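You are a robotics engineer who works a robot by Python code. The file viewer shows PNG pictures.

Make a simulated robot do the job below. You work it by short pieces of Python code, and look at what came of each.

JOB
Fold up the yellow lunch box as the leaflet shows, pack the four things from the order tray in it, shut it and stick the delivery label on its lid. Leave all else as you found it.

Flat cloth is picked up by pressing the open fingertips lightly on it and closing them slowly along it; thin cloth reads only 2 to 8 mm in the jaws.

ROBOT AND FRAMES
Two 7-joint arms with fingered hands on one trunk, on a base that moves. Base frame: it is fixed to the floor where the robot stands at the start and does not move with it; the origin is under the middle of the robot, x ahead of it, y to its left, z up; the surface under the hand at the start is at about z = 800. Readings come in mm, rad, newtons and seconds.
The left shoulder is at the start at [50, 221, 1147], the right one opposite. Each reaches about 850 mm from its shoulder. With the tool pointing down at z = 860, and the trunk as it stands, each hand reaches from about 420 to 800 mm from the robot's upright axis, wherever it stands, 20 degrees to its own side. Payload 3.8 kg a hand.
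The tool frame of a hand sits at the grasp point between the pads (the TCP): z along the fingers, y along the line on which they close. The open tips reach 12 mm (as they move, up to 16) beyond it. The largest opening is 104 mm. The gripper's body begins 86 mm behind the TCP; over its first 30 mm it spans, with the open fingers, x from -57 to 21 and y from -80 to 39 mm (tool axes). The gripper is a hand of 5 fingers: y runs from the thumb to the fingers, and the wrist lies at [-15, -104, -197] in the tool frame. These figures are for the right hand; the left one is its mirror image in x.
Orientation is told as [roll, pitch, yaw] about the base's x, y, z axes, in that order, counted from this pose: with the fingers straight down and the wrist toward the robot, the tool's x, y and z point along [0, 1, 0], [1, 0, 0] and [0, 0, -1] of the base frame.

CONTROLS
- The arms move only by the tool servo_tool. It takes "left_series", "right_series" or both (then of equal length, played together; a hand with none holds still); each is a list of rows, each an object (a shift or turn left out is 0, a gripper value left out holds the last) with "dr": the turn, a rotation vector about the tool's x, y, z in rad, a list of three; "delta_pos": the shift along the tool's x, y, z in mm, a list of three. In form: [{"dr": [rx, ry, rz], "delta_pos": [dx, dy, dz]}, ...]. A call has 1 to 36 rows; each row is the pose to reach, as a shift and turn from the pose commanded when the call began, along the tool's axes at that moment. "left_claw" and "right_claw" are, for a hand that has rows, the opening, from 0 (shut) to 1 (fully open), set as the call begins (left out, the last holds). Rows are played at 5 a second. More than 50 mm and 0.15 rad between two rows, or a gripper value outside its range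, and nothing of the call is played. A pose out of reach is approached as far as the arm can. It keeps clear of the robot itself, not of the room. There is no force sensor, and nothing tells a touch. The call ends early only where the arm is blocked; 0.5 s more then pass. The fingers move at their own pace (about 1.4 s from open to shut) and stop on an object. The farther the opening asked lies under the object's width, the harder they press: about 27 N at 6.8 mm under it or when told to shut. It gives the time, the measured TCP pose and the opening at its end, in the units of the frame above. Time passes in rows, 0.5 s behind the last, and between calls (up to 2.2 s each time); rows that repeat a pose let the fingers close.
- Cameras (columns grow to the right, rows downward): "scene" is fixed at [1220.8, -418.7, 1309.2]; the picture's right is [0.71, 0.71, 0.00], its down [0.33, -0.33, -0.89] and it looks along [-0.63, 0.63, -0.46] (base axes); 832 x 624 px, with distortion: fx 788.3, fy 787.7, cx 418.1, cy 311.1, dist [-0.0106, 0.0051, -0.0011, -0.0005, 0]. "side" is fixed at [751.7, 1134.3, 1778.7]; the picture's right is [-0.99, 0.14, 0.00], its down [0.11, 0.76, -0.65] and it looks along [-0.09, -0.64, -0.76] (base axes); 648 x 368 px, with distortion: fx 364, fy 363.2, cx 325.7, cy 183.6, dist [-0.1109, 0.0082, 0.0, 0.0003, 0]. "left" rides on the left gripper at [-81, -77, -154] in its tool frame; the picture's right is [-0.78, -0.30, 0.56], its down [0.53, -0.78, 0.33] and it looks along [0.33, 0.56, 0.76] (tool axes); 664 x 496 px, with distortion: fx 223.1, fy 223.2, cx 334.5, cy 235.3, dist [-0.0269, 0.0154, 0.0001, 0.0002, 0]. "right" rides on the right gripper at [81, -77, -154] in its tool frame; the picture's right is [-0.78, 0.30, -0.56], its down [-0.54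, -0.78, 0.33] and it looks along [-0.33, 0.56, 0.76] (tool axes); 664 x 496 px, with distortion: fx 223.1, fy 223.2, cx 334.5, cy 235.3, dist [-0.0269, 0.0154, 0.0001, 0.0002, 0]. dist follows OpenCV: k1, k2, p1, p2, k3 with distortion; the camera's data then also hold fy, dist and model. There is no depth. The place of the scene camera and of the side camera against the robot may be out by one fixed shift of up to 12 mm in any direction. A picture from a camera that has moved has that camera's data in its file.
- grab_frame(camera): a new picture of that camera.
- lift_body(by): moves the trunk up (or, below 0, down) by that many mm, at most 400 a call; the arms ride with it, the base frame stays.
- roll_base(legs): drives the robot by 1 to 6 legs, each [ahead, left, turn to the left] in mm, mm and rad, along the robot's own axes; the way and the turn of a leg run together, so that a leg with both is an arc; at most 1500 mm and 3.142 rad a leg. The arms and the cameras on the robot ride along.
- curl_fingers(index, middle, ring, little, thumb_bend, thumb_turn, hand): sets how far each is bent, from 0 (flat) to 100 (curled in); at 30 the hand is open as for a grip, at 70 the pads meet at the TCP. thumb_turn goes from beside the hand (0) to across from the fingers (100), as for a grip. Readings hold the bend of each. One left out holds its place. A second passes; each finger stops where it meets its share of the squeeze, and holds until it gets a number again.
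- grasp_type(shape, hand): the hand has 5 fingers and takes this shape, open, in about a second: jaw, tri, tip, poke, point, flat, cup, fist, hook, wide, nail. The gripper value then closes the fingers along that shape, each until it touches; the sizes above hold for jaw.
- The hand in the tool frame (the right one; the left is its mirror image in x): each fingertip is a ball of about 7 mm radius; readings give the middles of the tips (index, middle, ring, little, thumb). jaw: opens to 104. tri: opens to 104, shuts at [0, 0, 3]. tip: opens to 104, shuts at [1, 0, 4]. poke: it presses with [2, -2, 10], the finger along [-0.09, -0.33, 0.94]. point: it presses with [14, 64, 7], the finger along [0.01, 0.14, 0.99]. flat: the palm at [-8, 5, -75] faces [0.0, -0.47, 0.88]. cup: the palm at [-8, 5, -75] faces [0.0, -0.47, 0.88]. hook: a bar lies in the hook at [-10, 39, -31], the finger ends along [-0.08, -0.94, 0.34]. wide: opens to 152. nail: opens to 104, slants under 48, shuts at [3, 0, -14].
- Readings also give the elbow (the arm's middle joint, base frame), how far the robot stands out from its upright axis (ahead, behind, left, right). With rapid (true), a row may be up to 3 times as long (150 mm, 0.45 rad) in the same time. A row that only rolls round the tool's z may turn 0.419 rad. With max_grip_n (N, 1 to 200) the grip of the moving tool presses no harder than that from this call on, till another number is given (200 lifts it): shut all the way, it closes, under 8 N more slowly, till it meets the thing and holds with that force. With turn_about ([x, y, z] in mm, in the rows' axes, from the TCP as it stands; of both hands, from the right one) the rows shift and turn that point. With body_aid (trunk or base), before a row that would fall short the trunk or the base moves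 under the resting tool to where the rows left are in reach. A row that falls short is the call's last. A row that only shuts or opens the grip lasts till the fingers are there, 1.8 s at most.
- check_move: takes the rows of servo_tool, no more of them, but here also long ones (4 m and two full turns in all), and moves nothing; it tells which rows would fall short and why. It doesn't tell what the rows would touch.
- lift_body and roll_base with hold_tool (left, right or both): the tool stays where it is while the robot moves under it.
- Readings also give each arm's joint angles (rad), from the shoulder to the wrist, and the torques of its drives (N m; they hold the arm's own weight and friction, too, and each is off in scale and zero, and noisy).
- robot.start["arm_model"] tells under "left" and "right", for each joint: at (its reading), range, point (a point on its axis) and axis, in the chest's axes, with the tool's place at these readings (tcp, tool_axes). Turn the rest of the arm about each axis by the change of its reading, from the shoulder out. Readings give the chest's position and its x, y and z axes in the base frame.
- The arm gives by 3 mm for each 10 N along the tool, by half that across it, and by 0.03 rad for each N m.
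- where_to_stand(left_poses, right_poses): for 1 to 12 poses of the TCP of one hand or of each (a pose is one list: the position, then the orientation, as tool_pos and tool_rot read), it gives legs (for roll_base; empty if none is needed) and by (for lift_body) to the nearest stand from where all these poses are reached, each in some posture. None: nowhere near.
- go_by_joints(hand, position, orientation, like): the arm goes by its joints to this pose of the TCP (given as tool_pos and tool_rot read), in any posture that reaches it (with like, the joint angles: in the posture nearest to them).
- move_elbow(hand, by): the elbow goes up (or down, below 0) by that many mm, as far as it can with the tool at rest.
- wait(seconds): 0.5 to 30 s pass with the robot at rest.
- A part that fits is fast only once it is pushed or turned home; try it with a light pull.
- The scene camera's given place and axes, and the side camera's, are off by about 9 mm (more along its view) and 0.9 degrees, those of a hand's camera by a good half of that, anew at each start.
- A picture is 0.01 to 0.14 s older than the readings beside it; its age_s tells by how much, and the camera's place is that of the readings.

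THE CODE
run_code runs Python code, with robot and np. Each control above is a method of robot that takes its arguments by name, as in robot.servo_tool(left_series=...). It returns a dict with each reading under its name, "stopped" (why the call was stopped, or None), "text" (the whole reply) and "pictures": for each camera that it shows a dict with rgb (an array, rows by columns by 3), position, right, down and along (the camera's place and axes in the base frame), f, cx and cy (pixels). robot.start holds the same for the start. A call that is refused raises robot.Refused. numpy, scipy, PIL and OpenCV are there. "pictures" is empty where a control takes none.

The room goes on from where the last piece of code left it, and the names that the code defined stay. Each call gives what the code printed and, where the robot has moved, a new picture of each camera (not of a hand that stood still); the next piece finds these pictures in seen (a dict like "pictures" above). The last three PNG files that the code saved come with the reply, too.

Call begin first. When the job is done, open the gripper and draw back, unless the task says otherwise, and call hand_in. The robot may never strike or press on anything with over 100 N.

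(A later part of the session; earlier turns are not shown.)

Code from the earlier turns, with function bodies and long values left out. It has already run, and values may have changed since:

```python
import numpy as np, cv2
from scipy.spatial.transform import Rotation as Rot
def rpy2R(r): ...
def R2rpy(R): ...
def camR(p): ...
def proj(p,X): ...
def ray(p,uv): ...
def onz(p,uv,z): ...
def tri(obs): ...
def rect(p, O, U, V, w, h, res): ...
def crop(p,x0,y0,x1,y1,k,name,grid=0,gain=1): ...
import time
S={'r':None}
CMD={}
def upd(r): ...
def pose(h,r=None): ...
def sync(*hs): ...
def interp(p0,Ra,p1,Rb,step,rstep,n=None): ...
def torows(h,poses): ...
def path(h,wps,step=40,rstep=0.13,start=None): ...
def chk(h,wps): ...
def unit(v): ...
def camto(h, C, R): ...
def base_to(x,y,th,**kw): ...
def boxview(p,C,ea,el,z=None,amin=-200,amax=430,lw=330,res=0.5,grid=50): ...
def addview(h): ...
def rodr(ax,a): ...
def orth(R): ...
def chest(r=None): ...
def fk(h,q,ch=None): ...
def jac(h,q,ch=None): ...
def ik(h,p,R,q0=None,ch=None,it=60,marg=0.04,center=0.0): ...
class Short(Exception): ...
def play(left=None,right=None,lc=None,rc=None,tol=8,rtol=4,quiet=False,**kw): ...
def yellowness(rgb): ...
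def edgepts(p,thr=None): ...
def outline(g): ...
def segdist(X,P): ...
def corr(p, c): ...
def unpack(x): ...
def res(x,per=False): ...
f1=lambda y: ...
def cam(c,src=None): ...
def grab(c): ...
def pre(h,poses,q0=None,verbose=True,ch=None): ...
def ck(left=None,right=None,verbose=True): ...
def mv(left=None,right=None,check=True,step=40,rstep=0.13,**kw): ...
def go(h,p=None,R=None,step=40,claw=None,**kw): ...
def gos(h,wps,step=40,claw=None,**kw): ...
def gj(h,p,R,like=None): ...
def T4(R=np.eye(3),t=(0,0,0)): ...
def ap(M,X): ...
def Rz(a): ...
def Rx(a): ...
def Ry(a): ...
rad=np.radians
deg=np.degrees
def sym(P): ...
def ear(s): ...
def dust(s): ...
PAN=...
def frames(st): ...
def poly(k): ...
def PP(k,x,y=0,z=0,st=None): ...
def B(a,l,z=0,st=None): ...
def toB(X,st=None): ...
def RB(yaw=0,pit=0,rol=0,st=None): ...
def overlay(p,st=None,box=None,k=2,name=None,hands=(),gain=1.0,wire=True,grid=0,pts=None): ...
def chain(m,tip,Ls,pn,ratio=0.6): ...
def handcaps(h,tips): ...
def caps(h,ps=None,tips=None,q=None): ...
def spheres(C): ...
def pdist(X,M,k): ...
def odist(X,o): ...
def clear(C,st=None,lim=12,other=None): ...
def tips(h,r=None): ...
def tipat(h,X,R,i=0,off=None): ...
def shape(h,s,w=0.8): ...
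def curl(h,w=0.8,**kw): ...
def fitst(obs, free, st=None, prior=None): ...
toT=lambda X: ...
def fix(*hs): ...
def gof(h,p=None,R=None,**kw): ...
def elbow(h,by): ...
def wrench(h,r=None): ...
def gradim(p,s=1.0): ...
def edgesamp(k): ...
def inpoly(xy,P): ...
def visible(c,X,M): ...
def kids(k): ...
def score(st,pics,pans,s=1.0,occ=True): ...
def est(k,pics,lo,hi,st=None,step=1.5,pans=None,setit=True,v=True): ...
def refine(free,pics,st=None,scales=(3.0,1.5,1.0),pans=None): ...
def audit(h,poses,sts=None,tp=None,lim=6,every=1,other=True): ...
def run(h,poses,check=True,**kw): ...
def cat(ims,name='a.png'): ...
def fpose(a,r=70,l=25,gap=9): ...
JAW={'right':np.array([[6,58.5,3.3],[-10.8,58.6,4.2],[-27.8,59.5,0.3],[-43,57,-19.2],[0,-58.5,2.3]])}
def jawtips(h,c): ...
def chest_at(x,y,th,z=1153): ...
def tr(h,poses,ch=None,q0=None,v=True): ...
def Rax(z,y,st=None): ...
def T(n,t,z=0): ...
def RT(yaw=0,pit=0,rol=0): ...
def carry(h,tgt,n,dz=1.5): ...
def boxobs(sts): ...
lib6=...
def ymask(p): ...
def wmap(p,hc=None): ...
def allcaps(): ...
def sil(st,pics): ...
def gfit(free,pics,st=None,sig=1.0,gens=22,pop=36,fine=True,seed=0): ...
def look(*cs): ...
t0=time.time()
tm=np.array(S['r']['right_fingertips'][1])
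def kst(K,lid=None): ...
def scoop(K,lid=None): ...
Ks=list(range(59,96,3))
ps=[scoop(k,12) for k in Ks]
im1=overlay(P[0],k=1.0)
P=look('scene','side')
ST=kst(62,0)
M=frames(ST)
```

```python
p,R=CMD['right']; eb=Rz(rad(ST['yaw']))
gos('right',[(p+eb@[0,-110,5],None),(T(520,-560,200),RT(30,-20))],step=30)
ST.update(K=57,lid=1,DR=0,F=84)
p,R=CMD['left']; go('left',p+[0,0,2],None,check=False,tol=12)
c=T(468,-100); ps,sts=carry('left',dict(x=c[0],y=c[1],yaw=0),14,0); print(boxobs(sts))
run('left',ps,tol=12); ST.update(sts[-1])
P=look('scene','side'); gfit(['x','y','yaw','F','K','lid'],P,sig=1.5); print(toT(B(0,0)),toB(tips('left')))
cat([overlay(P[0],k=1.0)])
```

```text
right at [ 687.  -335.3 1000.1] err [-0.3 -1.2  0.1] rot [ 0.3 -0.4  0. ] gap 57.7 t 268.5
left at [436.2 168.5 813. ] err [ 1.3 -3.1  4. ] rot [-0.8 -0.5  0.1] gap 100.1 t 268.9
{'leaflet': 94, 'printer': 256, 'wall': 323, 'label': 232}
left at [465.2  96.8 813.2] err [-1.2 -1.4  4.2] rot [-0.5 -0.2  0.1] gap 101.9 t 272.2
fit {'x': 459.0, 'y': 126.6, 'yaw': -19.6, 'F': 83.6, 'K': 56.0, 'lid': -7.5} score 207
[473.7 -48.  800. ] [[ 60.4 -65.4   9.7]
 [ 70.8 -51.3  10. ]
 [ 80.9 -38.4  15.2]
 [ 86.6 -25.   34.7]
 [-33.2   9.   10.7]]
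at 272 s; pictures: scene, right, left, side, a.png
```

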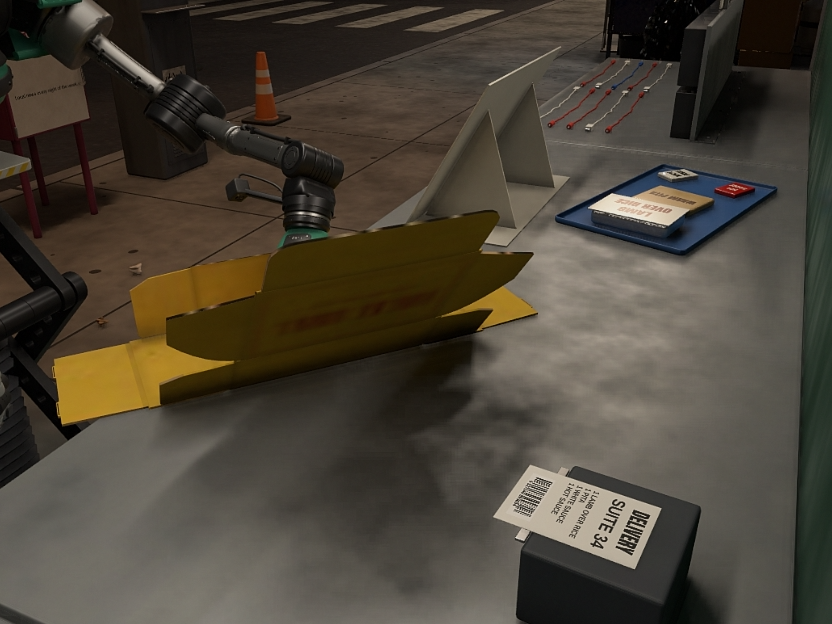

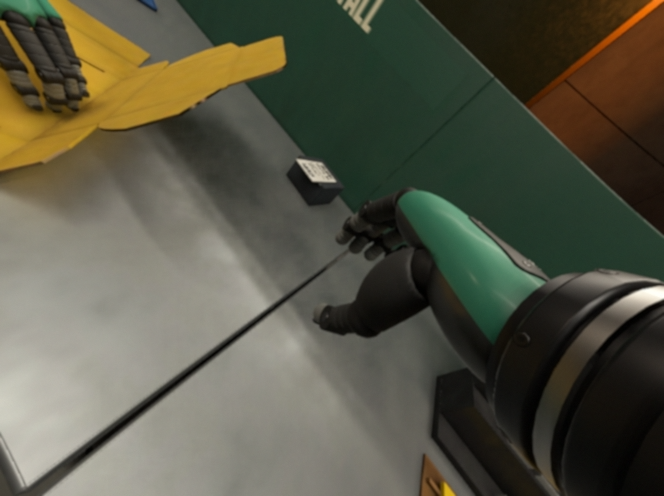

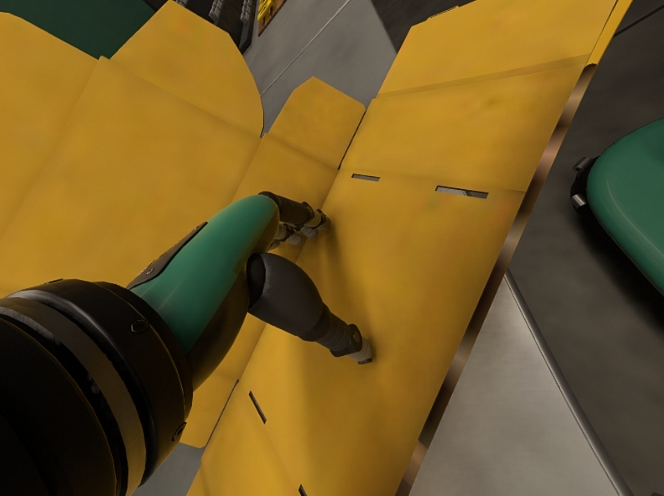

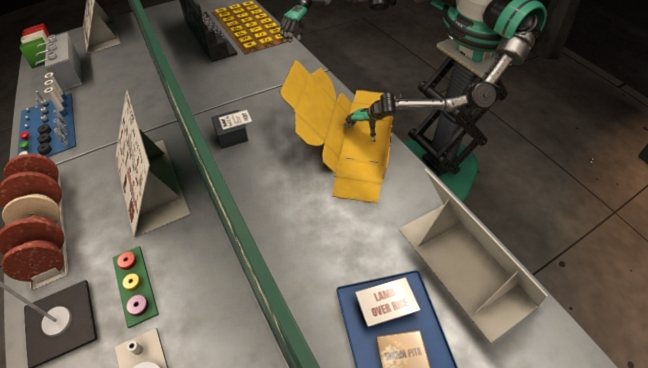

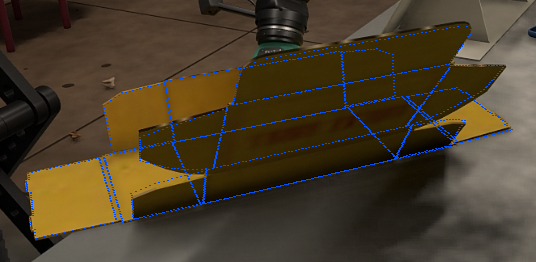

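```python
P=look(); refine(['x','y','yaw','F','K','lid','T','DR','DL','SR'],P,scales=(2.0,1.0))
cat([overlay(P[3],k=2.5,box=[0,0,320,200]),overlay(P[2],k=1.2,box=[0,0,664,496])])
```

```text
fit {'x': 457.0, 'y': 128.1, 'yaw': -19.4, 'F': 84.4, 'K': 55.2, 'lid': -7.5, 'T': 2.4, 'DR': 2.0, 'DL': -4.0, 'SR': 0.8} score 534
at 272 s; pictures: a.png
```

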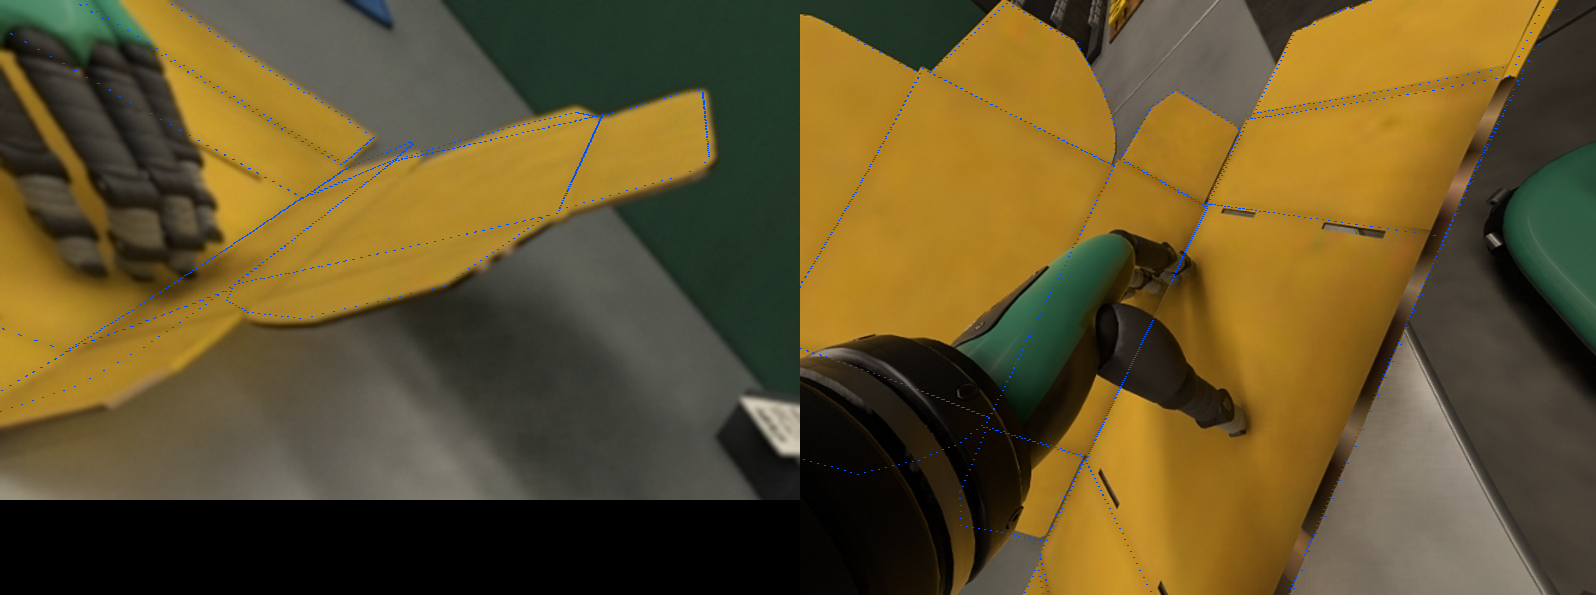

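```python
def release(h,dz=25,**kw):
    p,R=CMD[h]; go(h,p+[0,0,dz],None,check=False,quiet=True,tol=14,**kw); sync(h)
def setr(h,R): return R
release('left')
gos('left',[(B(-10,0,135),None),(B(-90,30,135),RB(0,0))],claw=0.45); fix('left')
P=look('scene','side','left'); refine(['x','y','yaw','F','K','lid'],P,scales=(2.0,1.0))
X=PP('F',62,-35,0); go('left',X,RB(0,-(90-ST['F'])),step=20,check=False)
play(left=[CMD['left']]*3,lc=0,max_grip_n=15)
c=T(470,-110); ps,sts=carry('left',dict(x=c[0],y=c[1],yaw=2),12,1); print(boxobs(sts))
run('left',ps); ST.update(sts[-1]); ST['yaw']-=4
P=look('scene','side'); gfit(['x','y','yaw','F','K','lid'],P,sig=1.0); print(toT(B(0,0)))
c=T(468,-195); ps,sts=carry('left',dict(x=c[0],y=c[1],yaw=23),12,0); print(boxobs(sts))
run('left',ps); ST.update(sts[-1])
P=look('scene','side'); gfit(['x','y','yaw','F','K','lid'],P,sig=1.0); print(toT(B(0,0)))
cat([overlay(P[0],k=1.0)])
```

```text
left at [381.9 183.9 933.9] err [-0.2 -2.5 -1.1] rot [-0.2 -0.2 -0. ] gap 46.1 t 275.2
left at [382.6 187.2 936.2] err [0.5 0.8 1.2] rot [ 0.2  0.3 -0.1] gap 46.1 t 275.8
fit {'x': 457.5, 'y': 128.1, 'yaw': -19.3, 'F': 83.6, 'K': 54.0, 'lid': -7.5} score 495
left at [380.6 193.7 865.1] err [-2.2  2.4  2.3] rot [0.1 0.1 0.2] gap 46.1 t 277.0
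left at [381.  193.4 865.2] err [-1.8  2.1  2.4] rot [0.2 0.1 0.1] gap 0.3 t 279.5
{'leaflet': 120, 'printer': 214, 'wall': 284, 'label': 189}
left at [385.  100.9 864.3] err [-0.4  1.7  0.5] rot [0.4 0.1 0.1] gap 0.3 t 282.4
fit {'x': 481.2, 'y': 72.6, 'yaw': 5.8, 'F': 79.5, 'K': 54.1, 'lid': -4.2} score 308
[ 474.9 -106.3  800. ]
{'leaflet': 152, 'printer': 198, 'wall': 291, 'label': 170}
left at [408.9 -14.9 864.6] err [1.4 0.6 0.8] rot [ 0.1 -0.  -0.2] gap 0.3 t 285.8
fit {'x': 507.0, 'y': -4.8, 'yaw': 27.6, 'F': 78.5, 'K': 54.7, 'lid': -3.0} score 438
[ 471.  -187.8  800. ]
at 286 s; pictures: scene, left, side, a.png
```

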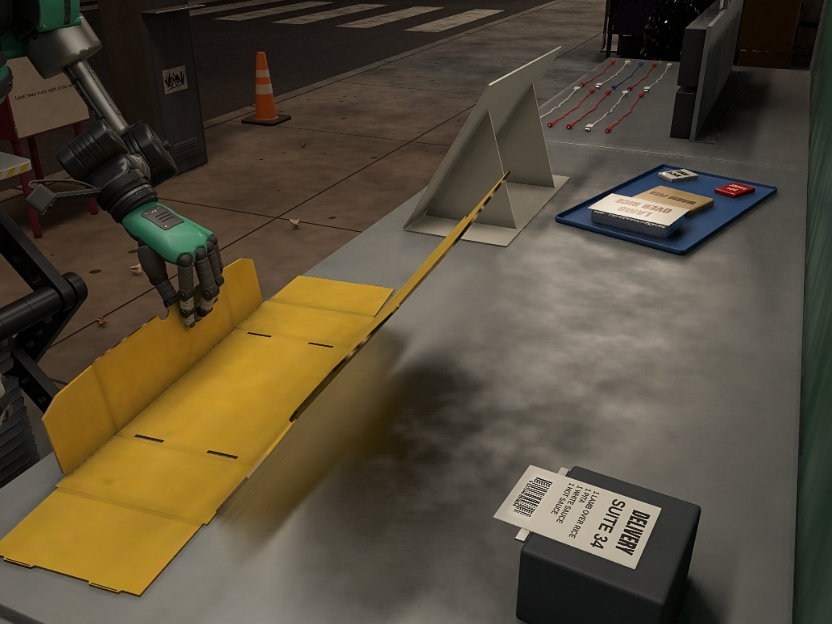

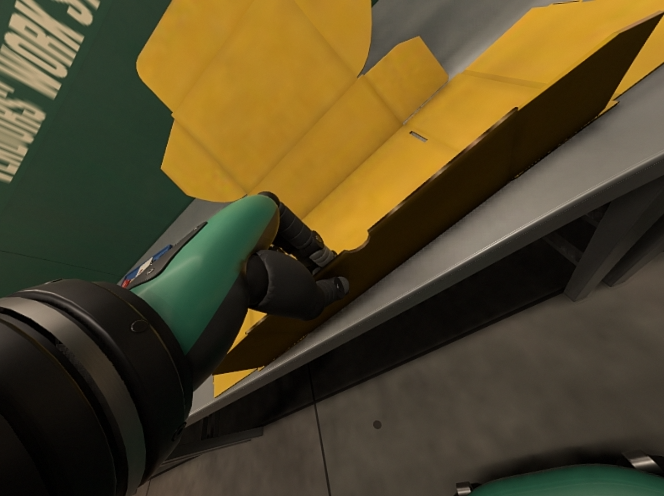

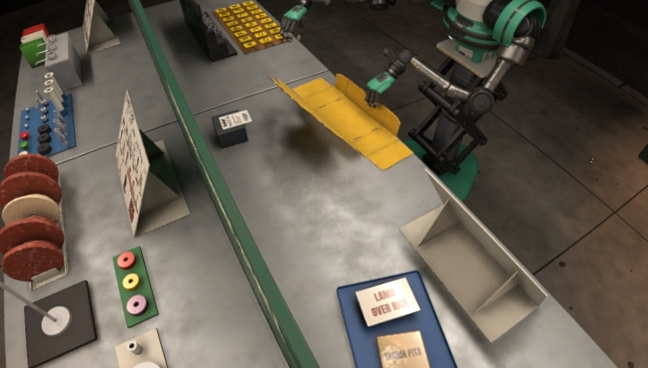

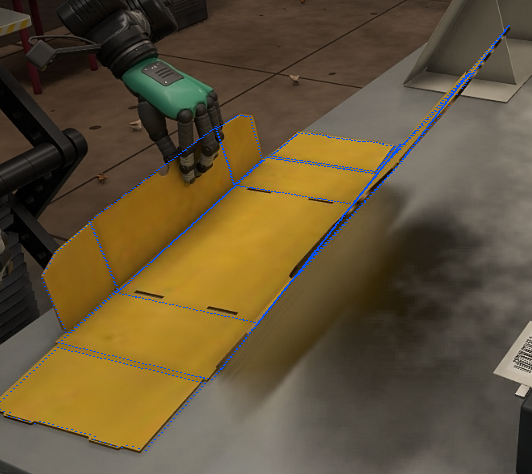

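```python
c=T(468,-192); ps,sts=carry('left',dict(x=c[0],y=c[1],yaw=21),5,0)
run('left',ps,check=False); ST.update(sts[-1])
play(left=[CMD['left']]*4,lc=0.5,max_grip_n=200)
p,R=CMD['left']; gos('left',[(p+[0,0,60],None),(B(-40,230,190),RB(-20,0))])
p=T(-110,-192); base_to(p[0],p[1],rad(21.2))
P=look(); gfit(['x','y','yaw','F','K','lid'],P[:3],sig=0.7); print(toT(B(0,0)))
cat([overlay(P[0],k=1.0),overlay(P[2],k=1.0)])
```

```text
left at [405.7  -5.9 864.9] err [0.1 3.1 1.1] rot [ 0.1 -0.2  0.4] gap 0.3 t 287.3
left at [404.8  -6.4 864.4] err [-0.8  2.6  0.6] rot [ 0.2 -0.   0.2] gap 50.9 t 289.7
left at [386.4 191.9 988.7] err [ 0.4  1.3 -1.3] rot [ 0.2  0.3 -0. ] gap 50.9 t 291.9
base [-26.7, -216.4, 0.376]
fit {'x': 504.9, 'y': 0.5, 'yaw': 25.6, 'F': 79.9, 'K': 53.4, 'lid': -1.6} score 709
[ 470.9 -182.1  800. ]
at 294 s; pictures: scene, right, left, side, a.png
```

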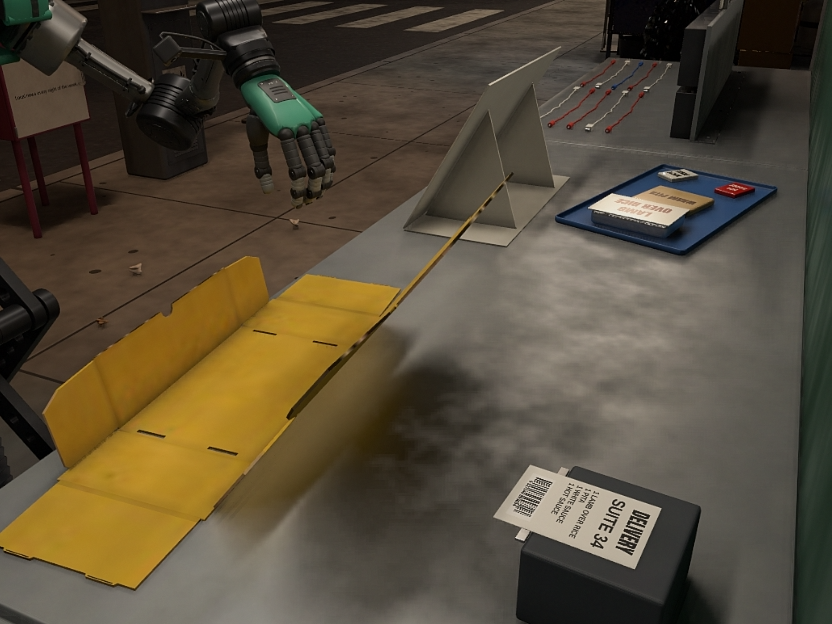

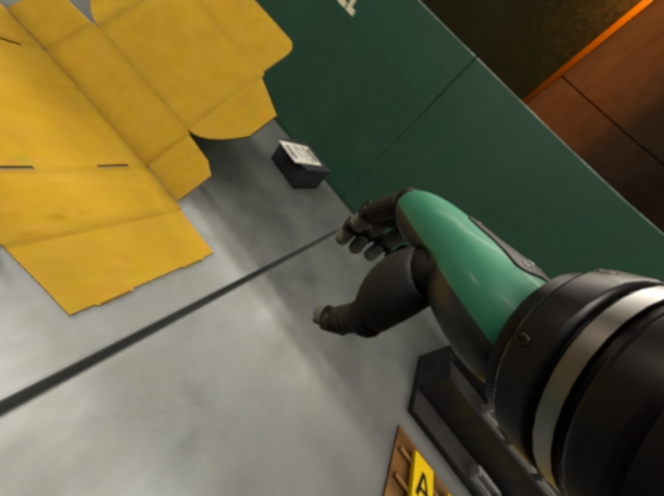

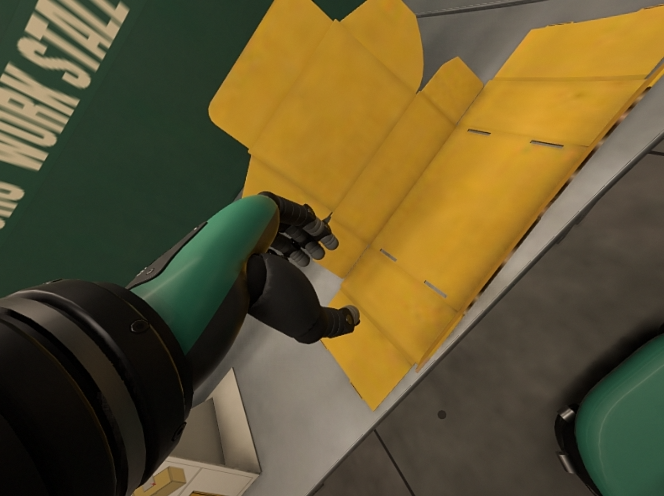

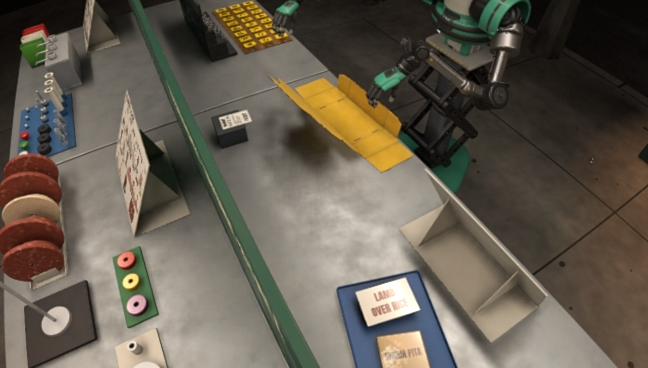

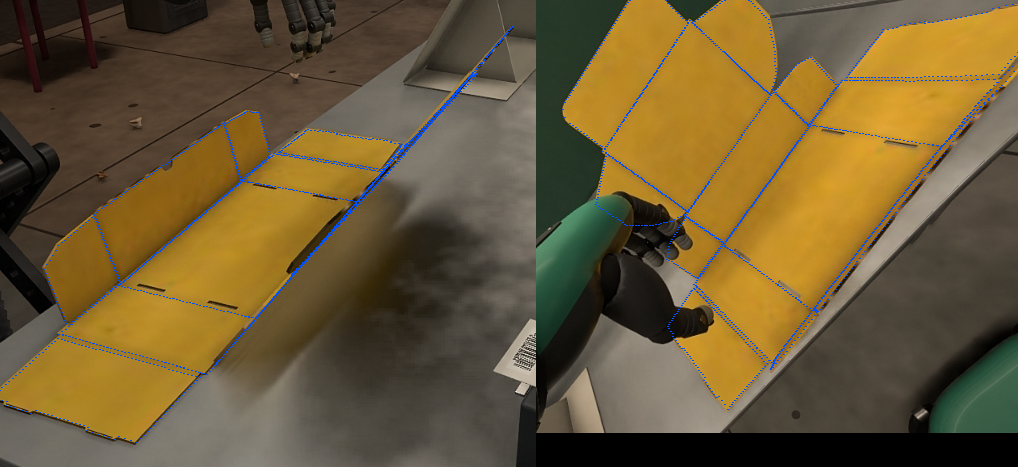

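```python
def hold(h,a,l,R,depth=6.5,via=None,zc=13.3):
    gos(h,(via or [])+[(B(a,l,45),R)],claw=1.0,quiet=True); 
    tg=CMD[h]; sync(h); 
    play(**{h:path(h,[(B(a,l,22),R,12),(B(a,l,zc-depth),R,5)])},tol=13,quiet=True); print('hold',h,'z',toB(pose(h)[0]),toB(tips(h))[:,2])
Rh=RB(-42,0,0)
print(clear(caps('left',(B(0,250,13),Rh),JAW['left']),dict(ST,K=130,lid=10,F=124),30))
hold('left',0,250,Rh)
shape('right','point'); tp=np.array(S['r']['right_fingertips'][0]); print(tp)
def fpush(a,r=66,l=-20): return tipat('right',PP('F',r,-l,-9,dict(ST,F=a)),RB(25,-8),off=tp)
A=list(range(70,125,6)); audit('right',[fpush(a) for a in A],[dict(ST,F=a) for a in A])
p,R=fpush(66); pp=path('right',[(p+[0,0,90],R),(p,R)]); audit('right',pp)
run('right',pp); fix('right')
run('right',[fpush(a) for a in list(range(72,119,6))+[120,120]],check=False)
P=look('scene','side','left'); est('F',P,90,140); refine(['x','y','yaw','F'],P,scales=(1.5,1.0))
run('right',[fpush(a) for a in (110,100,90,80,70)],check=False)
P=look('scene','side','left'); est('F',P,60,120); refine(['x','y','yaw','F','K','lid'],P,scales=(1.5,1.0))
```

```text
{'KL': (2.2, 'middle2'), 'SL': (-0.1, 'middle3'), 'IL': (0.0, 'middle3'), 'table': (1.6, 'middle3')}
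hold left z [  0.7 247.9  12.2] [ 9.7 10.6 12.8 31.7  9.8]
[13.8 62.8  0. ]
audit right {'F': (-2.7, 'index2', 0)}
audit right {}
right at [ 377.1 -127.9  849.1] err [ 0.3 -2.   0. ] rot [ 0.1  0.2 -0.1] gap 0.1 t 304.4
right at [ 377.9 -126.   849.5] err [ 1.1 -0.1  0.4] rot [-0.2 -0.2  0.2] gap 0.1 t 305.4
right at [430.5 -98.7 855.3] err [-0.7  1.2  1.2] rot [ 0.  -0.2  0.5] gap 95.9 t 307.8
F 138.0 score 59 2nd 55@112
fit {'x': 515.9, 'y': 3.0, 'yaw': 28.6, 'F': 138.4} score 475
right at [ 399.3 -128.   852.2] err [1.2 0.  0.8] rot [-0.1 -0.4 -0.1] gap 0.1 t 311.9
F 89.5 score 88 2nd 72@82
fit {'x': 520.4, 'y': 4.0, 'yaw': 29.6, 'F': 87.1, 'K': 54.9, 'lid': -3.2} score 574
at 313 s; pictures: scene, right, left, side
```

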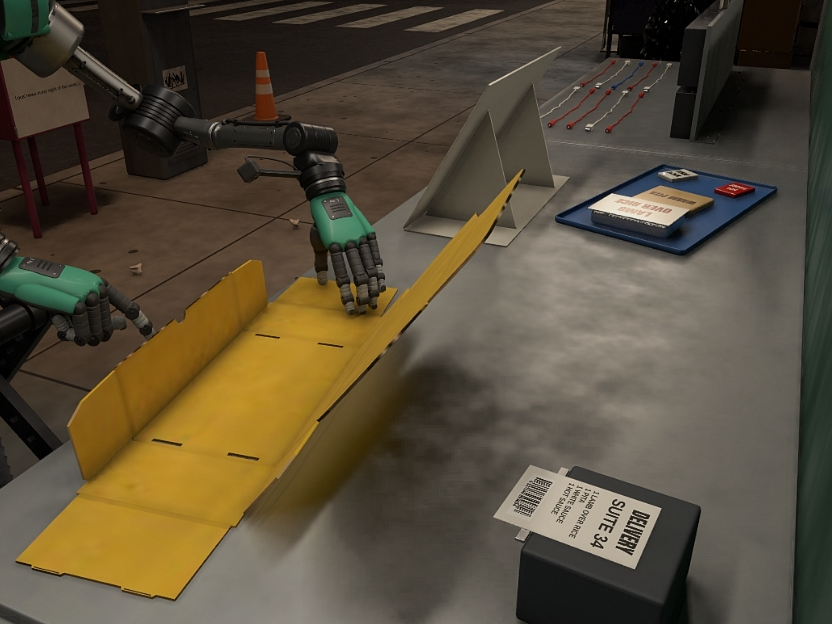

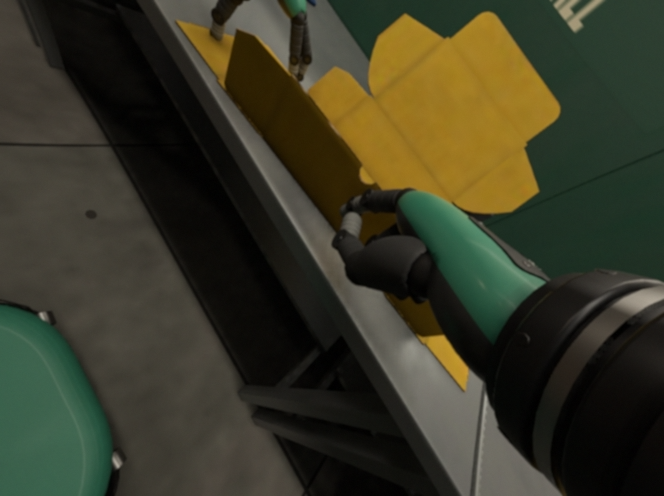

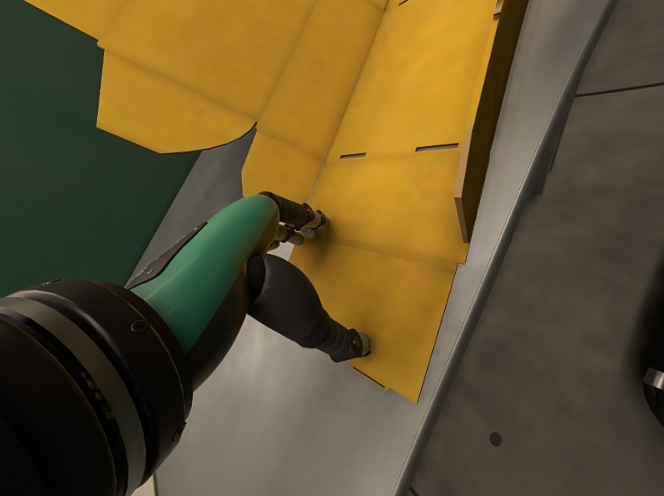

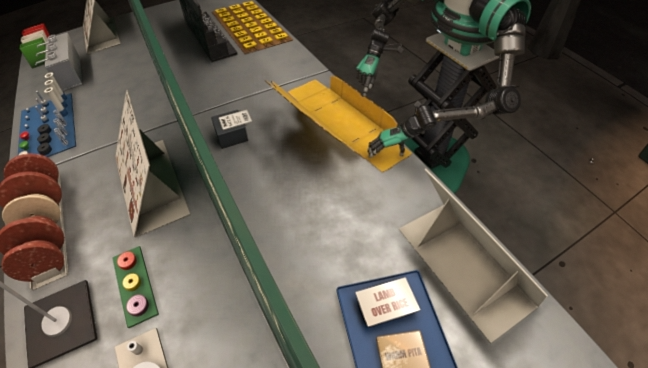

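```python
p,R=CMD['right']; gos('right',[(p+Rz(rad(ST['yaw']))@[-10,-30,90],None),(B(20,-370,200),RB(40,-15))])
shape('right','jaw',0.3)
release('left'); Rh=RB(-40,0,0)
for K in (90,110,130): print(clear(caps('left',(B(-8,260,13),Rh),JAW['left']),dict(ST,K=K,lid=8),30))
hold('left',-8,258,Rh,depth=10)
tm=jawtips('right',0.6)[1]
def scoop(K,lid,x=105):
    st=dict(ST,K=K,lid=lid,DR=3); M=frames(st)['lid']; X=ap(M,[x,-135,-9]); ph=rad(min(K+lid,85+(K+lid-85)*0.5))
    n=np.array([np.sin(ph),0,-np.cos(ph)]); z=np.array([0,1,0])-0.12*n+0.15*np.array([np.cos(ph),0,np.sin(ph)])*np.cos(ph)
    return tipat('right',X,Rax(z,n),off=tm)
def lidf(K): return float(np.interp(K,[45,55,95,130],[-3,-3,8,8]))
Ks=list(range(49,131,3)); ps=[scoop(k,lidf(k)) for k in Ks]
audit('right',ps,[dict(ST,K=k,lid=lidf(k),DR=3) for k in Ks],jawtips('right',0.6),lim=15); tr('right',ps,q0=S['r']['right_joint angles'])
p,R=ps[0]; pp=path('right',[(p-R[:,2]*110,R),(p,R)]); audit('right',pp,tp=jawtips('right',0.6),lim=10); ck(right=pp)
```

```text
right at [ 721.7 -306.4 1000.7] err [1.2 1.4 0.7] rot [ 0.1 -0.2  0.1] gap 0.1 t 318.0
Traceback (most recent call last):
  File "code47", line 3, in <module>
    shape('right','jaw',0.3)
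    ~~~~~^^^^^^^^^^^^^^^^^^^
Refused: 0.3 is not a number from 0.5 to 30
at 319 s; pictures: scene, right, side
```

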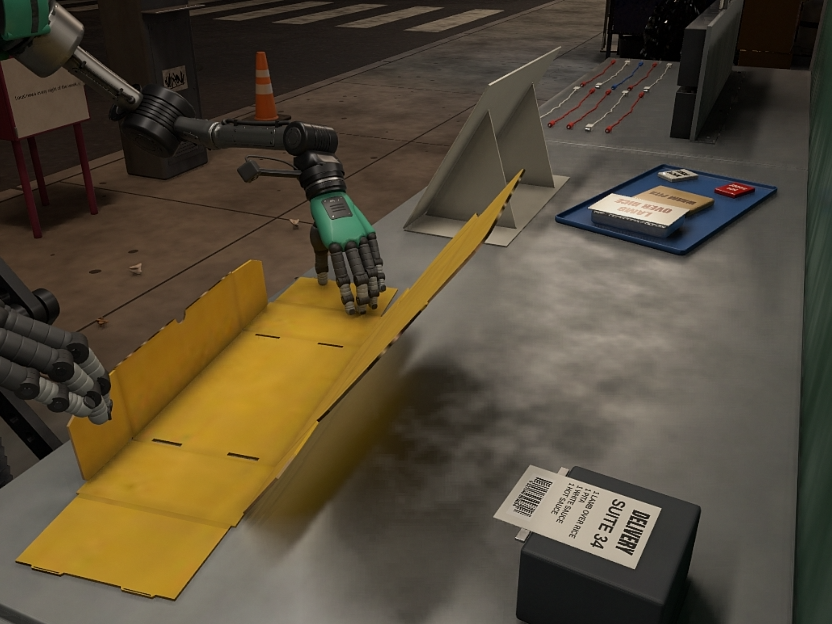

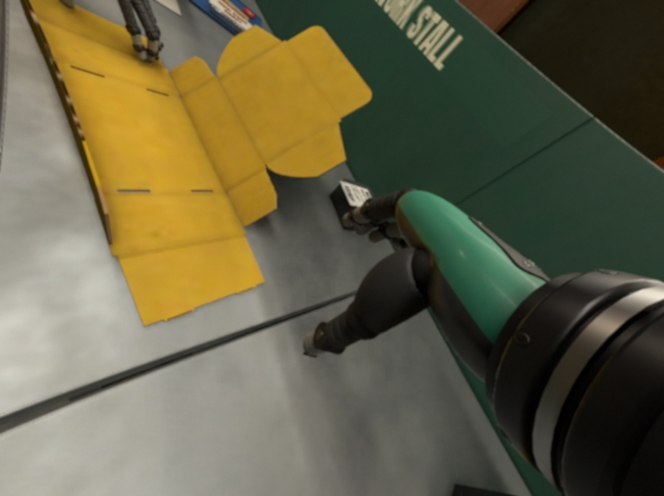

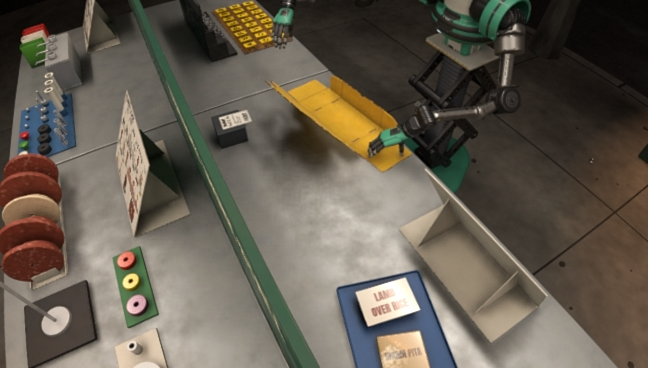

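```python
upd(robot.wait(seconds=0.5))
release('left'); Rh=RB(-40,0,0)
for K in (90,110,130): print(clear(caps('left',(B(-8,260,13),Rh),JAW['left']),dict(ST,K=K,lid=8),30))
hold('left',-8,258,Rh,depth=10)
tm=jawtips('right',0.6)[1]
def scoop(K,lid,x=105):
    st=dict(ST,K=K,lid=lid,DR=3); M=frames(st)['lid']; X=ap(M,[x,-135,-9]); ph=rad(min(K+lid,85+(K+lid-85)*0.5))
    n=np.array([np.sin(ph),0,-np.cos(ph)]); z=np.array([0,1,0])-0.12*n+0.15*np.array([np.cos(ph),0,np.sin(ph)])*np.cos(ph)
    return tipat('right',X,Rax(z,n),off=tm)
def lidf(K): return float(np.interp(K,[45,55,95,130],[-3,-3,8,8]))
Ks=list(range(49,131,3)); ps=[scoop(k,lidf(k)) for k in Ks]
audit('right',ps,[dict(ST,K=k,lid=lidf(k),DR=3) for k in Ks],jawtips('right',0.6),lim=15); tr('right',ps,q0=S['r']['right_joint angles'])
p,R=ps[0]; pp=path('right',[(p-R[:,2]*110,R),(p,R)]); audit('right',pp,tp=jawtips('right',0.6),lim=10); ck(right=pp)
```

```text
{'SL': (0.5, 'index3'), 'IL': (-0.6, 'middle3'), 'table': (1.6, 'middle3')}
{'KL': (19.0, 'middle1'), 'SL': (0.5, 'index3'), 'IL': (-0.6, 'middle3'), 'table': (1.6, 'middle3')}
{'KL': (13.8, 'middle1'), 'SL': (0.5, 'index3'), 'IL': (-0.6, 'middle3'), 'table': (1.6, 'middle3')}
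hold left z [ -7.6 257.9  12.3] [10.6  9.8 13.3 32.4  9.8]
audit right {'lid': (12.4, 'middle3', 0), 'DR': (-8.1, 'little3', 27)}
right err 161.7 margin 0.04 elbow z 1063 [1.3, 0.1, -0.4, 0.1, 1.7, -1.3, 0.5] [1.0, 0.2, 0.4, 0.1, 1.5, -1.7, -0.9]
audit right {}
CHECK: right hand would fall short: row 2, 3, 4, 5, 6, 7, 8, 9, 10, 11, 12, 13, 14, 15, 16, 17, 18, 19, 20 (row 2: the arm is stretched; short by 8.0 mm and 0.087 rad; no clear posture reaches the last pose from here; it does with the base 100.0 mm ahead and 0.0 to the left and the trunk moved by -150.0; with body_aid the robot looks for a place from which the rows are in reach)
right fingertips at the last pose, as now bent (base frame): [[801.0, 10.0, 935.0], [790.0, 7.0, 922.0], [782.0, -1.0, 910.0], [779.0, -23.0, 897.0], [732.0, -47.0, 1010.0]]
at 328 s; pictures: scene, left, side
```

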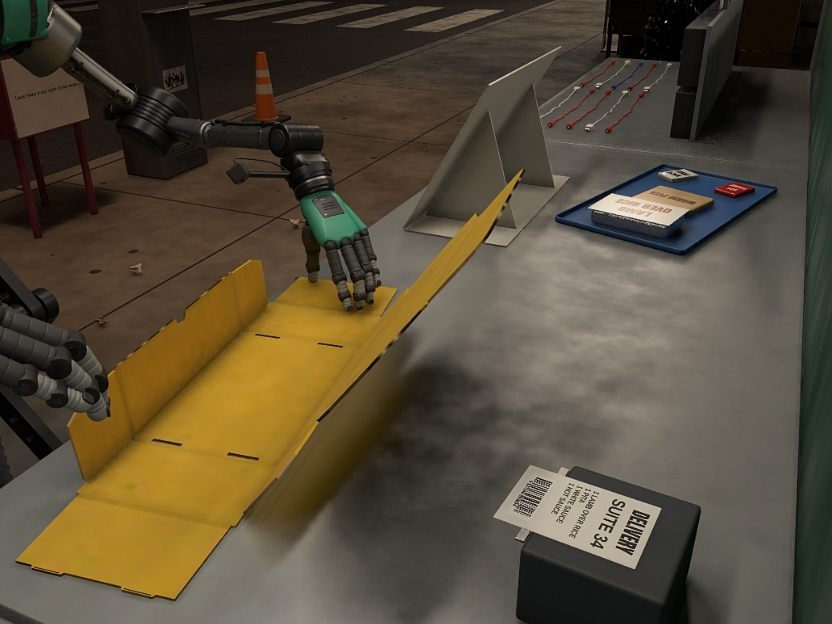

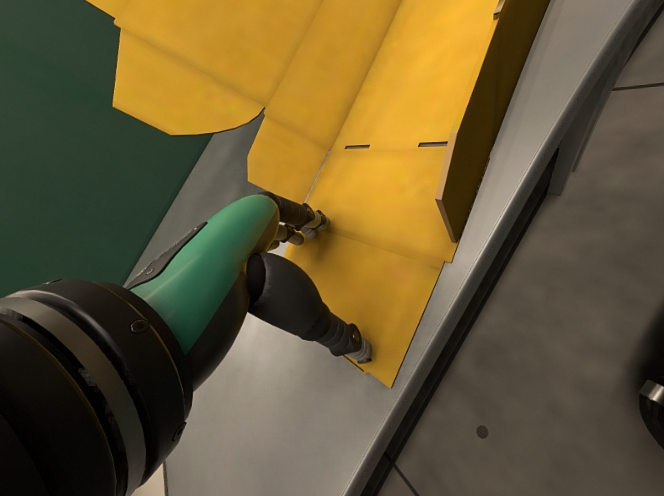

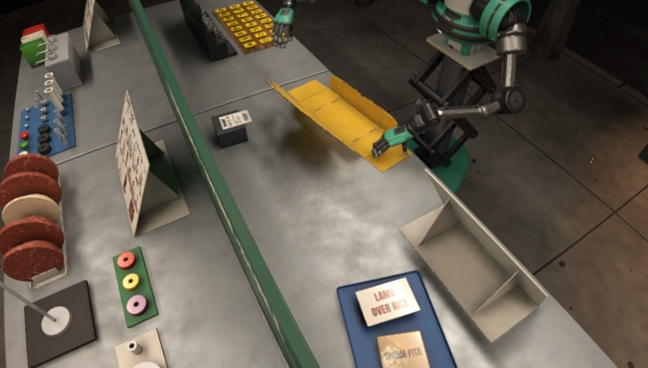

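```python
def scoop(K,lid,x=100,fw=0.3):
    st=dict(ST,K=K,lid=lid,DR=3); M=frames(st)['lid']; X=ap(M,[x,-140,-9]); ph=rad(min(K+lid,95+(K+lid-95)*0.7))
    n=np.array([np.sin(ph),0,-np.cos(ph)]); z=np.array([0,1,0])-0.08*n+fw*np.array([np.cos(ph),0,np.sin(ph)])*np.cos(ph)/0.7
    return tipat('right',X,Rax(z,n),off=tm)
for fw in (0.2,0.45):
  ps=[scoop(k,lidf(k),fw=fw) for k in Ks]; p,R=ps[0]; ps=[(p-R[:,2]*90,R)]+ps
  audit('right',ps[1:],[dict(ST,K=k,lid=lidf(k),DR=3) for k in Ks],jawtips('right',0.6),lim=15)
  for n,t,hd,z in [(-10,-230,21,1150),(-10,-230,40,1150),(-10,-300,45,1130),(-10,-180,40,1130)]:
    b=T(n,t); ch=chest_at(b[0],b[1],rad(hd),z); print(fw,n,t,hd,z)
    tr('right',ps,ch,[1.0,0.3,-0.3,1.0,0.8,-0.8,1.6]); tr('left',[CMD['left']],ch,S['r']['left_joint angles'])
```

```text
audit right {'DR': (-1.1, 'little3', 27)}
0.2 -10 -230 21 1150
right err 211.9 margin 0.04 elbow z 991 [1.4, 0.2, -0.2, 0.1, 1.6, -1.4, 0.6] [1.0, 0.2, 0.2, 0.1, 1.8, -1.8, -1.2]
left err 0.0 margin 0.48 elbow z 987 [-0.0, 1.0, 0.0, 2.0, 1.1, -1.0, -0.2] [-0.0, 1.0, 0.0, 2.0, 1.1, -1.0, -0.2]
0.2 -10 -230 40 1150
right err 0.0 margin 0.53 elbow z 864 [0.7, 0.7, 0.1, 0.9, 1.7, -1.3, 0.9] [-0.2, 0.1, 0.6, 2.0, 2.0, -1.3, -0.5]
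left err 0.0 margin 0.75 elbow z 936 [0.6, 0.6, -0.5, 1.8, 1.0, -1.2, -0.3] [0.6, 0.6, -0.5, 1.8, 1.0, -1.2, -0.3]
0.2 -10 -300 45 1130
right err 0.0 margin 0.37 elbow z 845 [0.6, 0.7, 0.2, 1.2, 1.7, -1.2, 1.1] [-0.3, 0.1, 0.5, 2.1, 2.0, -1.1, -0.5]
left err 0.0 margin 0.74 elbow z 935 [0.8, 0.6, -0.5, 1.6, 1.1, -1.3, -0.5] [0.8, 0.6, -0.5, 1.6, 1.1, -1.3, -0.5]
0.2 -10 -180 40 1130
right err 0.0 margin 0.56 elbow z 847 [0.8, 0.7, 0.1, 0.8, 1.8, -1.4, 0.9] [-0.2, 0.2, 0.7, 1.9, 2.1, -1.4, -0.4]
left err 0.0 margin 0.67 elbow z 912 [0.6, 0.6, -0.6, 1.8, 0.9, -1.3, -0.2] [0.6, 0.6, -0.6, 1.8, 0.9, -1.3, -0.2]
audit right {'lid': (13.9, 'index3', 27), 'DR': (0.3, 'little3', 27)}
0.45 -10 -230 21 1150
right err 0.0 margin 0.55 elbow z 863 [1.0, 0.3, -0.0, 0.7, 1.7, -1.2, 0.8] [0.0, 0.3, 0.1, 2.0, 1.8, -1.1, -0.4]
left err 0.0 margin 0.48 elbow z 987 [-0.0, 1.0, 0.0, 2.0, 1.1, -1.0, -0.2] [-0.0, 1.0, 0.0, 2.0, 1.1, -1.0, -0.2]
0.45 -10 -230 40 1150
right err 0.0 margin 0.38 elbow z 870 [0.5, 0.6, 0.3, 1.2, 1.8, -1.2, 1.0] [-0.3, 0.1, 0.6, 2.1, 1.9, -1.1, -0.5]
left err 0.0 margin 0.75 elbow z 936 [0.6, 0.6, -0.5, 1.8, 1.0, -1.2, -0.3] [0.6, 0.6, -0.5, 1.8, 1.0, -1.2, -0.3]
0.45 -10 -300 45 1130
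right err 0.0 margin 0.22 elbow z 852 [0.3, 0.5, 0.3, 1.4, 1.7, -1.0, 1.2] [-0.4, 0.1, 0.5, 2.3, 1.8, -0.9, -0.4]
left err 0.0 margin 0.74 elbow z 935 [0.8, 0.6, -0.5, 1.6, 1.1, -1.3, -0.5] [0.8, 0.6, -0.5, 1.6, 1.1, -1.3, -0.5]
0.45 -10 -180 40 1130
right err 0.0 margin 0.41 elbow z 853 [0.5, 0.6, 0.3, 1.1, 1.8, -1.3, 1.0] [-0.3, 0.2, 0.7, 2.1, 2.0, -1.3, -0.4]
left err 0.0 margin 0.67 elbow z 912 [0.6, 0.6, -0.6, 1.8, 0.9, -1.3, -0.2] [0.6, 0.6, -0.6, 1.8, 0.9, -1.3, -0.2]
at 328 s; pictures: none, as the robot has not moved
```

```python
release('left',20)
def base_hold(n,t,hd,hold='both'):
    b=T(n,t); bx,by,bt=S['r']['robot x, y, heading']; d=Rz(-(bt+rad(hd))/2)@np.array([b[0]-bx,b[1]-by,0])
    r=upd(robot.roll_base(legs=[[float(d[0]),float(d[1]),float(rad(hd)-bt)]],hold_tool=hold)); sync(); x,y,h_=r['robot x, y, heading']
    print('base',toT(np.array([x,y,0]))[:2],deg(h_),r['text'][:200] if not r['text'].startswith('t:') else '')
def trunk(z,hold='both'):
    by=float(z-S['r']['chest position'][2]); r=upd(robot.lift_body(by=by,**({'hold_tool':hold} if hold else {}))); sync(); print('chest',r['chest position'],r['text'][:200] if not r['text'].startswith('t:') else '')
base_hold(-25,-230,34); trunk(1170)
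print(S['r']['left_elbow'],S['r']['right_elbow'],toB(pose('left')[0]))
hold('left',-8,256,Rh,depth=10)
Ks=list(range(49,122,3)); ps=[scoop(k,lidf(k),fw=0.35) for k in Ks]; p,R=ps[0]
gof('right',p-R[:,2]*90,R,claw=0.6); print(S['r']['right_elbow'])
go('right',p,R,step=25)
run('right',ps)
P=look(); ST.update(K=120,lid=8,DR=3); gfit(['x','y','yaw','K','lid','DR'],P); print(S['r']['right_elbow'])
cat([overlay(P[0],k=1.0)])
```

```text
base [ -27.4 -232. ] 33.80450991271857 
chest [62.4, -222.3, 1171.4] 
[-30.0, 187.8, 958.0] [396.4, -605.4, 1089.3] [ -8.7 256.8  23.8]
hold left z [ -7.  256.3  12.3] [10.6 11.2 13.1 32.1 10.1]
right at [ 792.5 -111.3  937.7] err [-0.6 -0.  -0.4] rot [ 0.2  0.1 -0.1] gap 61.2 t 342.9
[469.3, -400.2, 1011.9]
right at [763.9 -28.8 962.1] err [-0.9  1.1 -1.9] rot [-0.2 -0.2  0. ] gap 61.2 t 344.4
right at [ 545.1 -148.6  949.4] err [ 1.  -0.1 -2. ] rot [-0.2 -0.1  0.2] gap 61.3 t 350.2
fit {'x': 520.1, 'y': 3.8, 'yaw': 29.2, 'K': 142.6, 'lid': -25.1, 'DR': -29.4} score 400
[272.6, -523.5, 911.9]
at 351 s; pictures: scene, right, left, side, a.png
```

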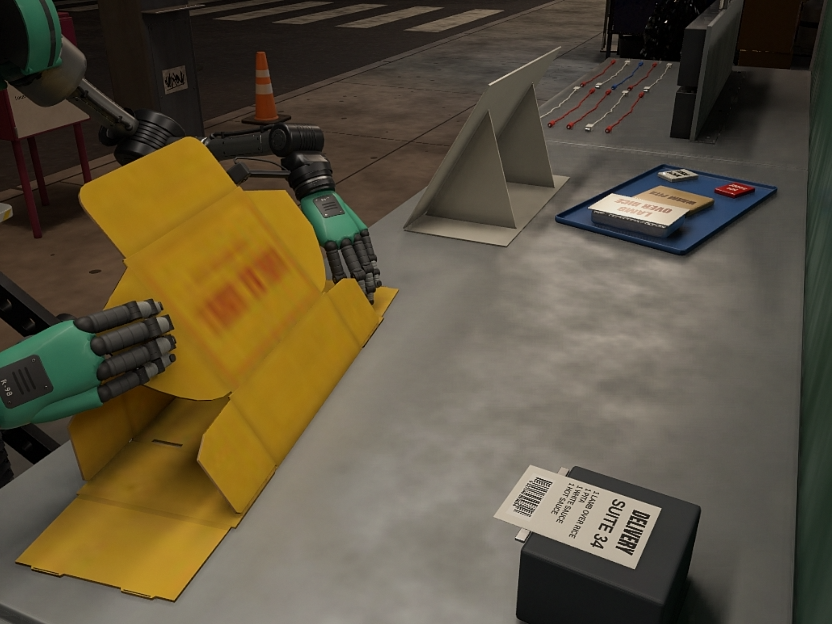

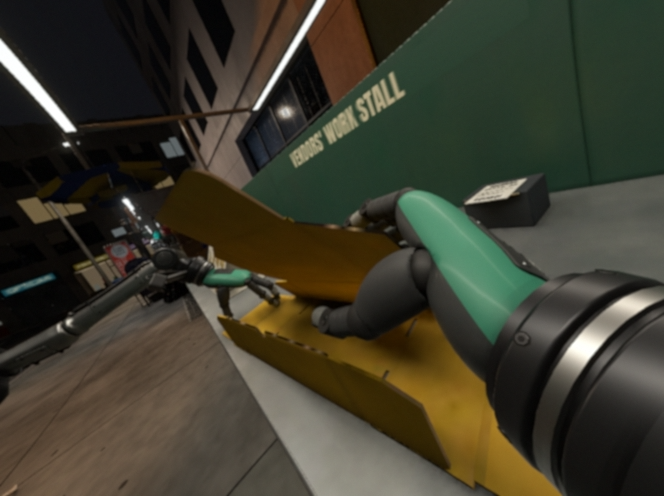

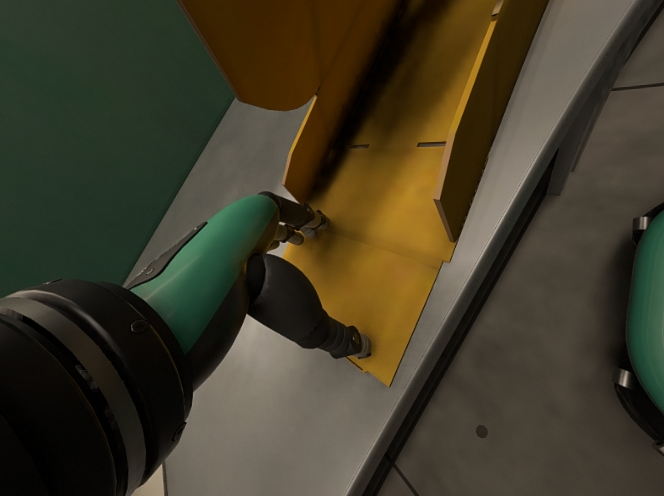

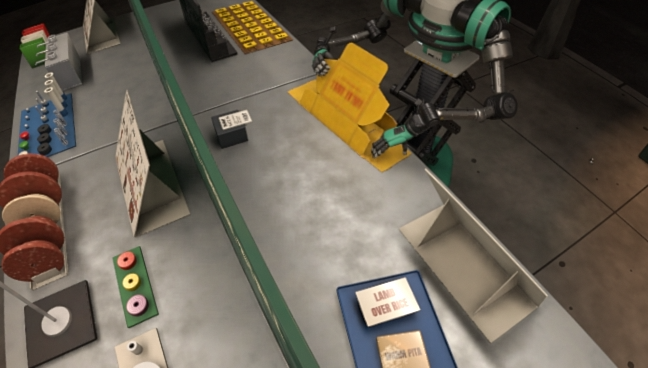

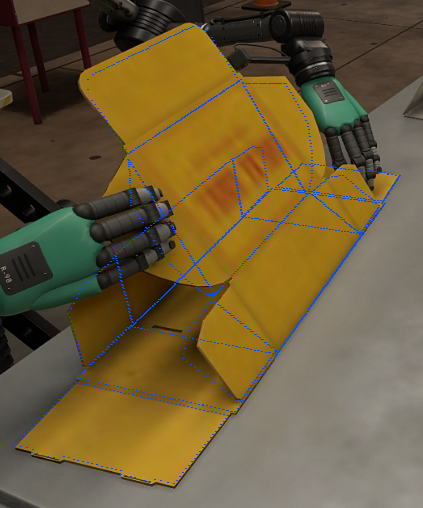

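```python
sc=P[0]
ST=fitst([(sc,'KR',(80,68.4),(197,457)),(sc,'KR',(55,80.8),(203,432)),(sc,'K',(86.5,-125),(232,395)),(sc,'lid',(163.4,-116.5),(126,258)),(sc,'DL',(78,-129.5),(288,191)),(sc,'KL',(55,-80.8),(354,279))],['K','lid'],st=dict(ST,K=120,lid=8,DR=3))
refine(['K','lid','DR','T'],P,scales=(1.5,1.0)); im1=overlay(P[0],k=1.0)
run('right',[scoop(k,float(np.interp(k,[85,121],[-2,8])),fw=0.35) for k in range(118,72,-3)],check=False)
P=look(); ST.update(K=85,lid=0,DR=0,T=0); gfit(['K','lid'],P,sig=0.7); refine(['x','y','yaw','F','K','lid','DR'],P,scales=(1.5,1.0))
M=frames(ST); print(ap(np.linalg.inv(M['DR']),tips('right')))
cat([im1,overlay(P[0],k=1.0)])
```

```text
res [ 3.5  2.6  4.2  0.9 -0.1  2.   0.4  3.5  1.5 -2.9 -8.7 -1.1] {'K': 118.5, 'lid': 9.1}
fit {'K': 119.7, 'lid': 8.1, 'DR': 6.6, 'T': -1.2} score 521
right at [696.3 -65.9 995.5] err [ 0.2  2.3 -1.3] rot [ 0.1 -0.1  0.2] gap 61.2 t 356.7
fit {'K': 90.5, 'lid': -5.5} score 507
fit {'x': 521.1, 'y': 3.8, 'yaw': 29.4, 'F': 87.1, 'K': 90.6, 'lid': -5.3, 'DR': 2.0} score 526
[[ 22.5 107.6 -64. ]
 [ 19.6  91.3 -60.9]
 [ 20.9  75.  -57.3]
 [ 30.3  58.7 -56. ]
 [ 31.  119.6  10.7]]
at 357 s; pictures: scene, right, side, a.png
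```

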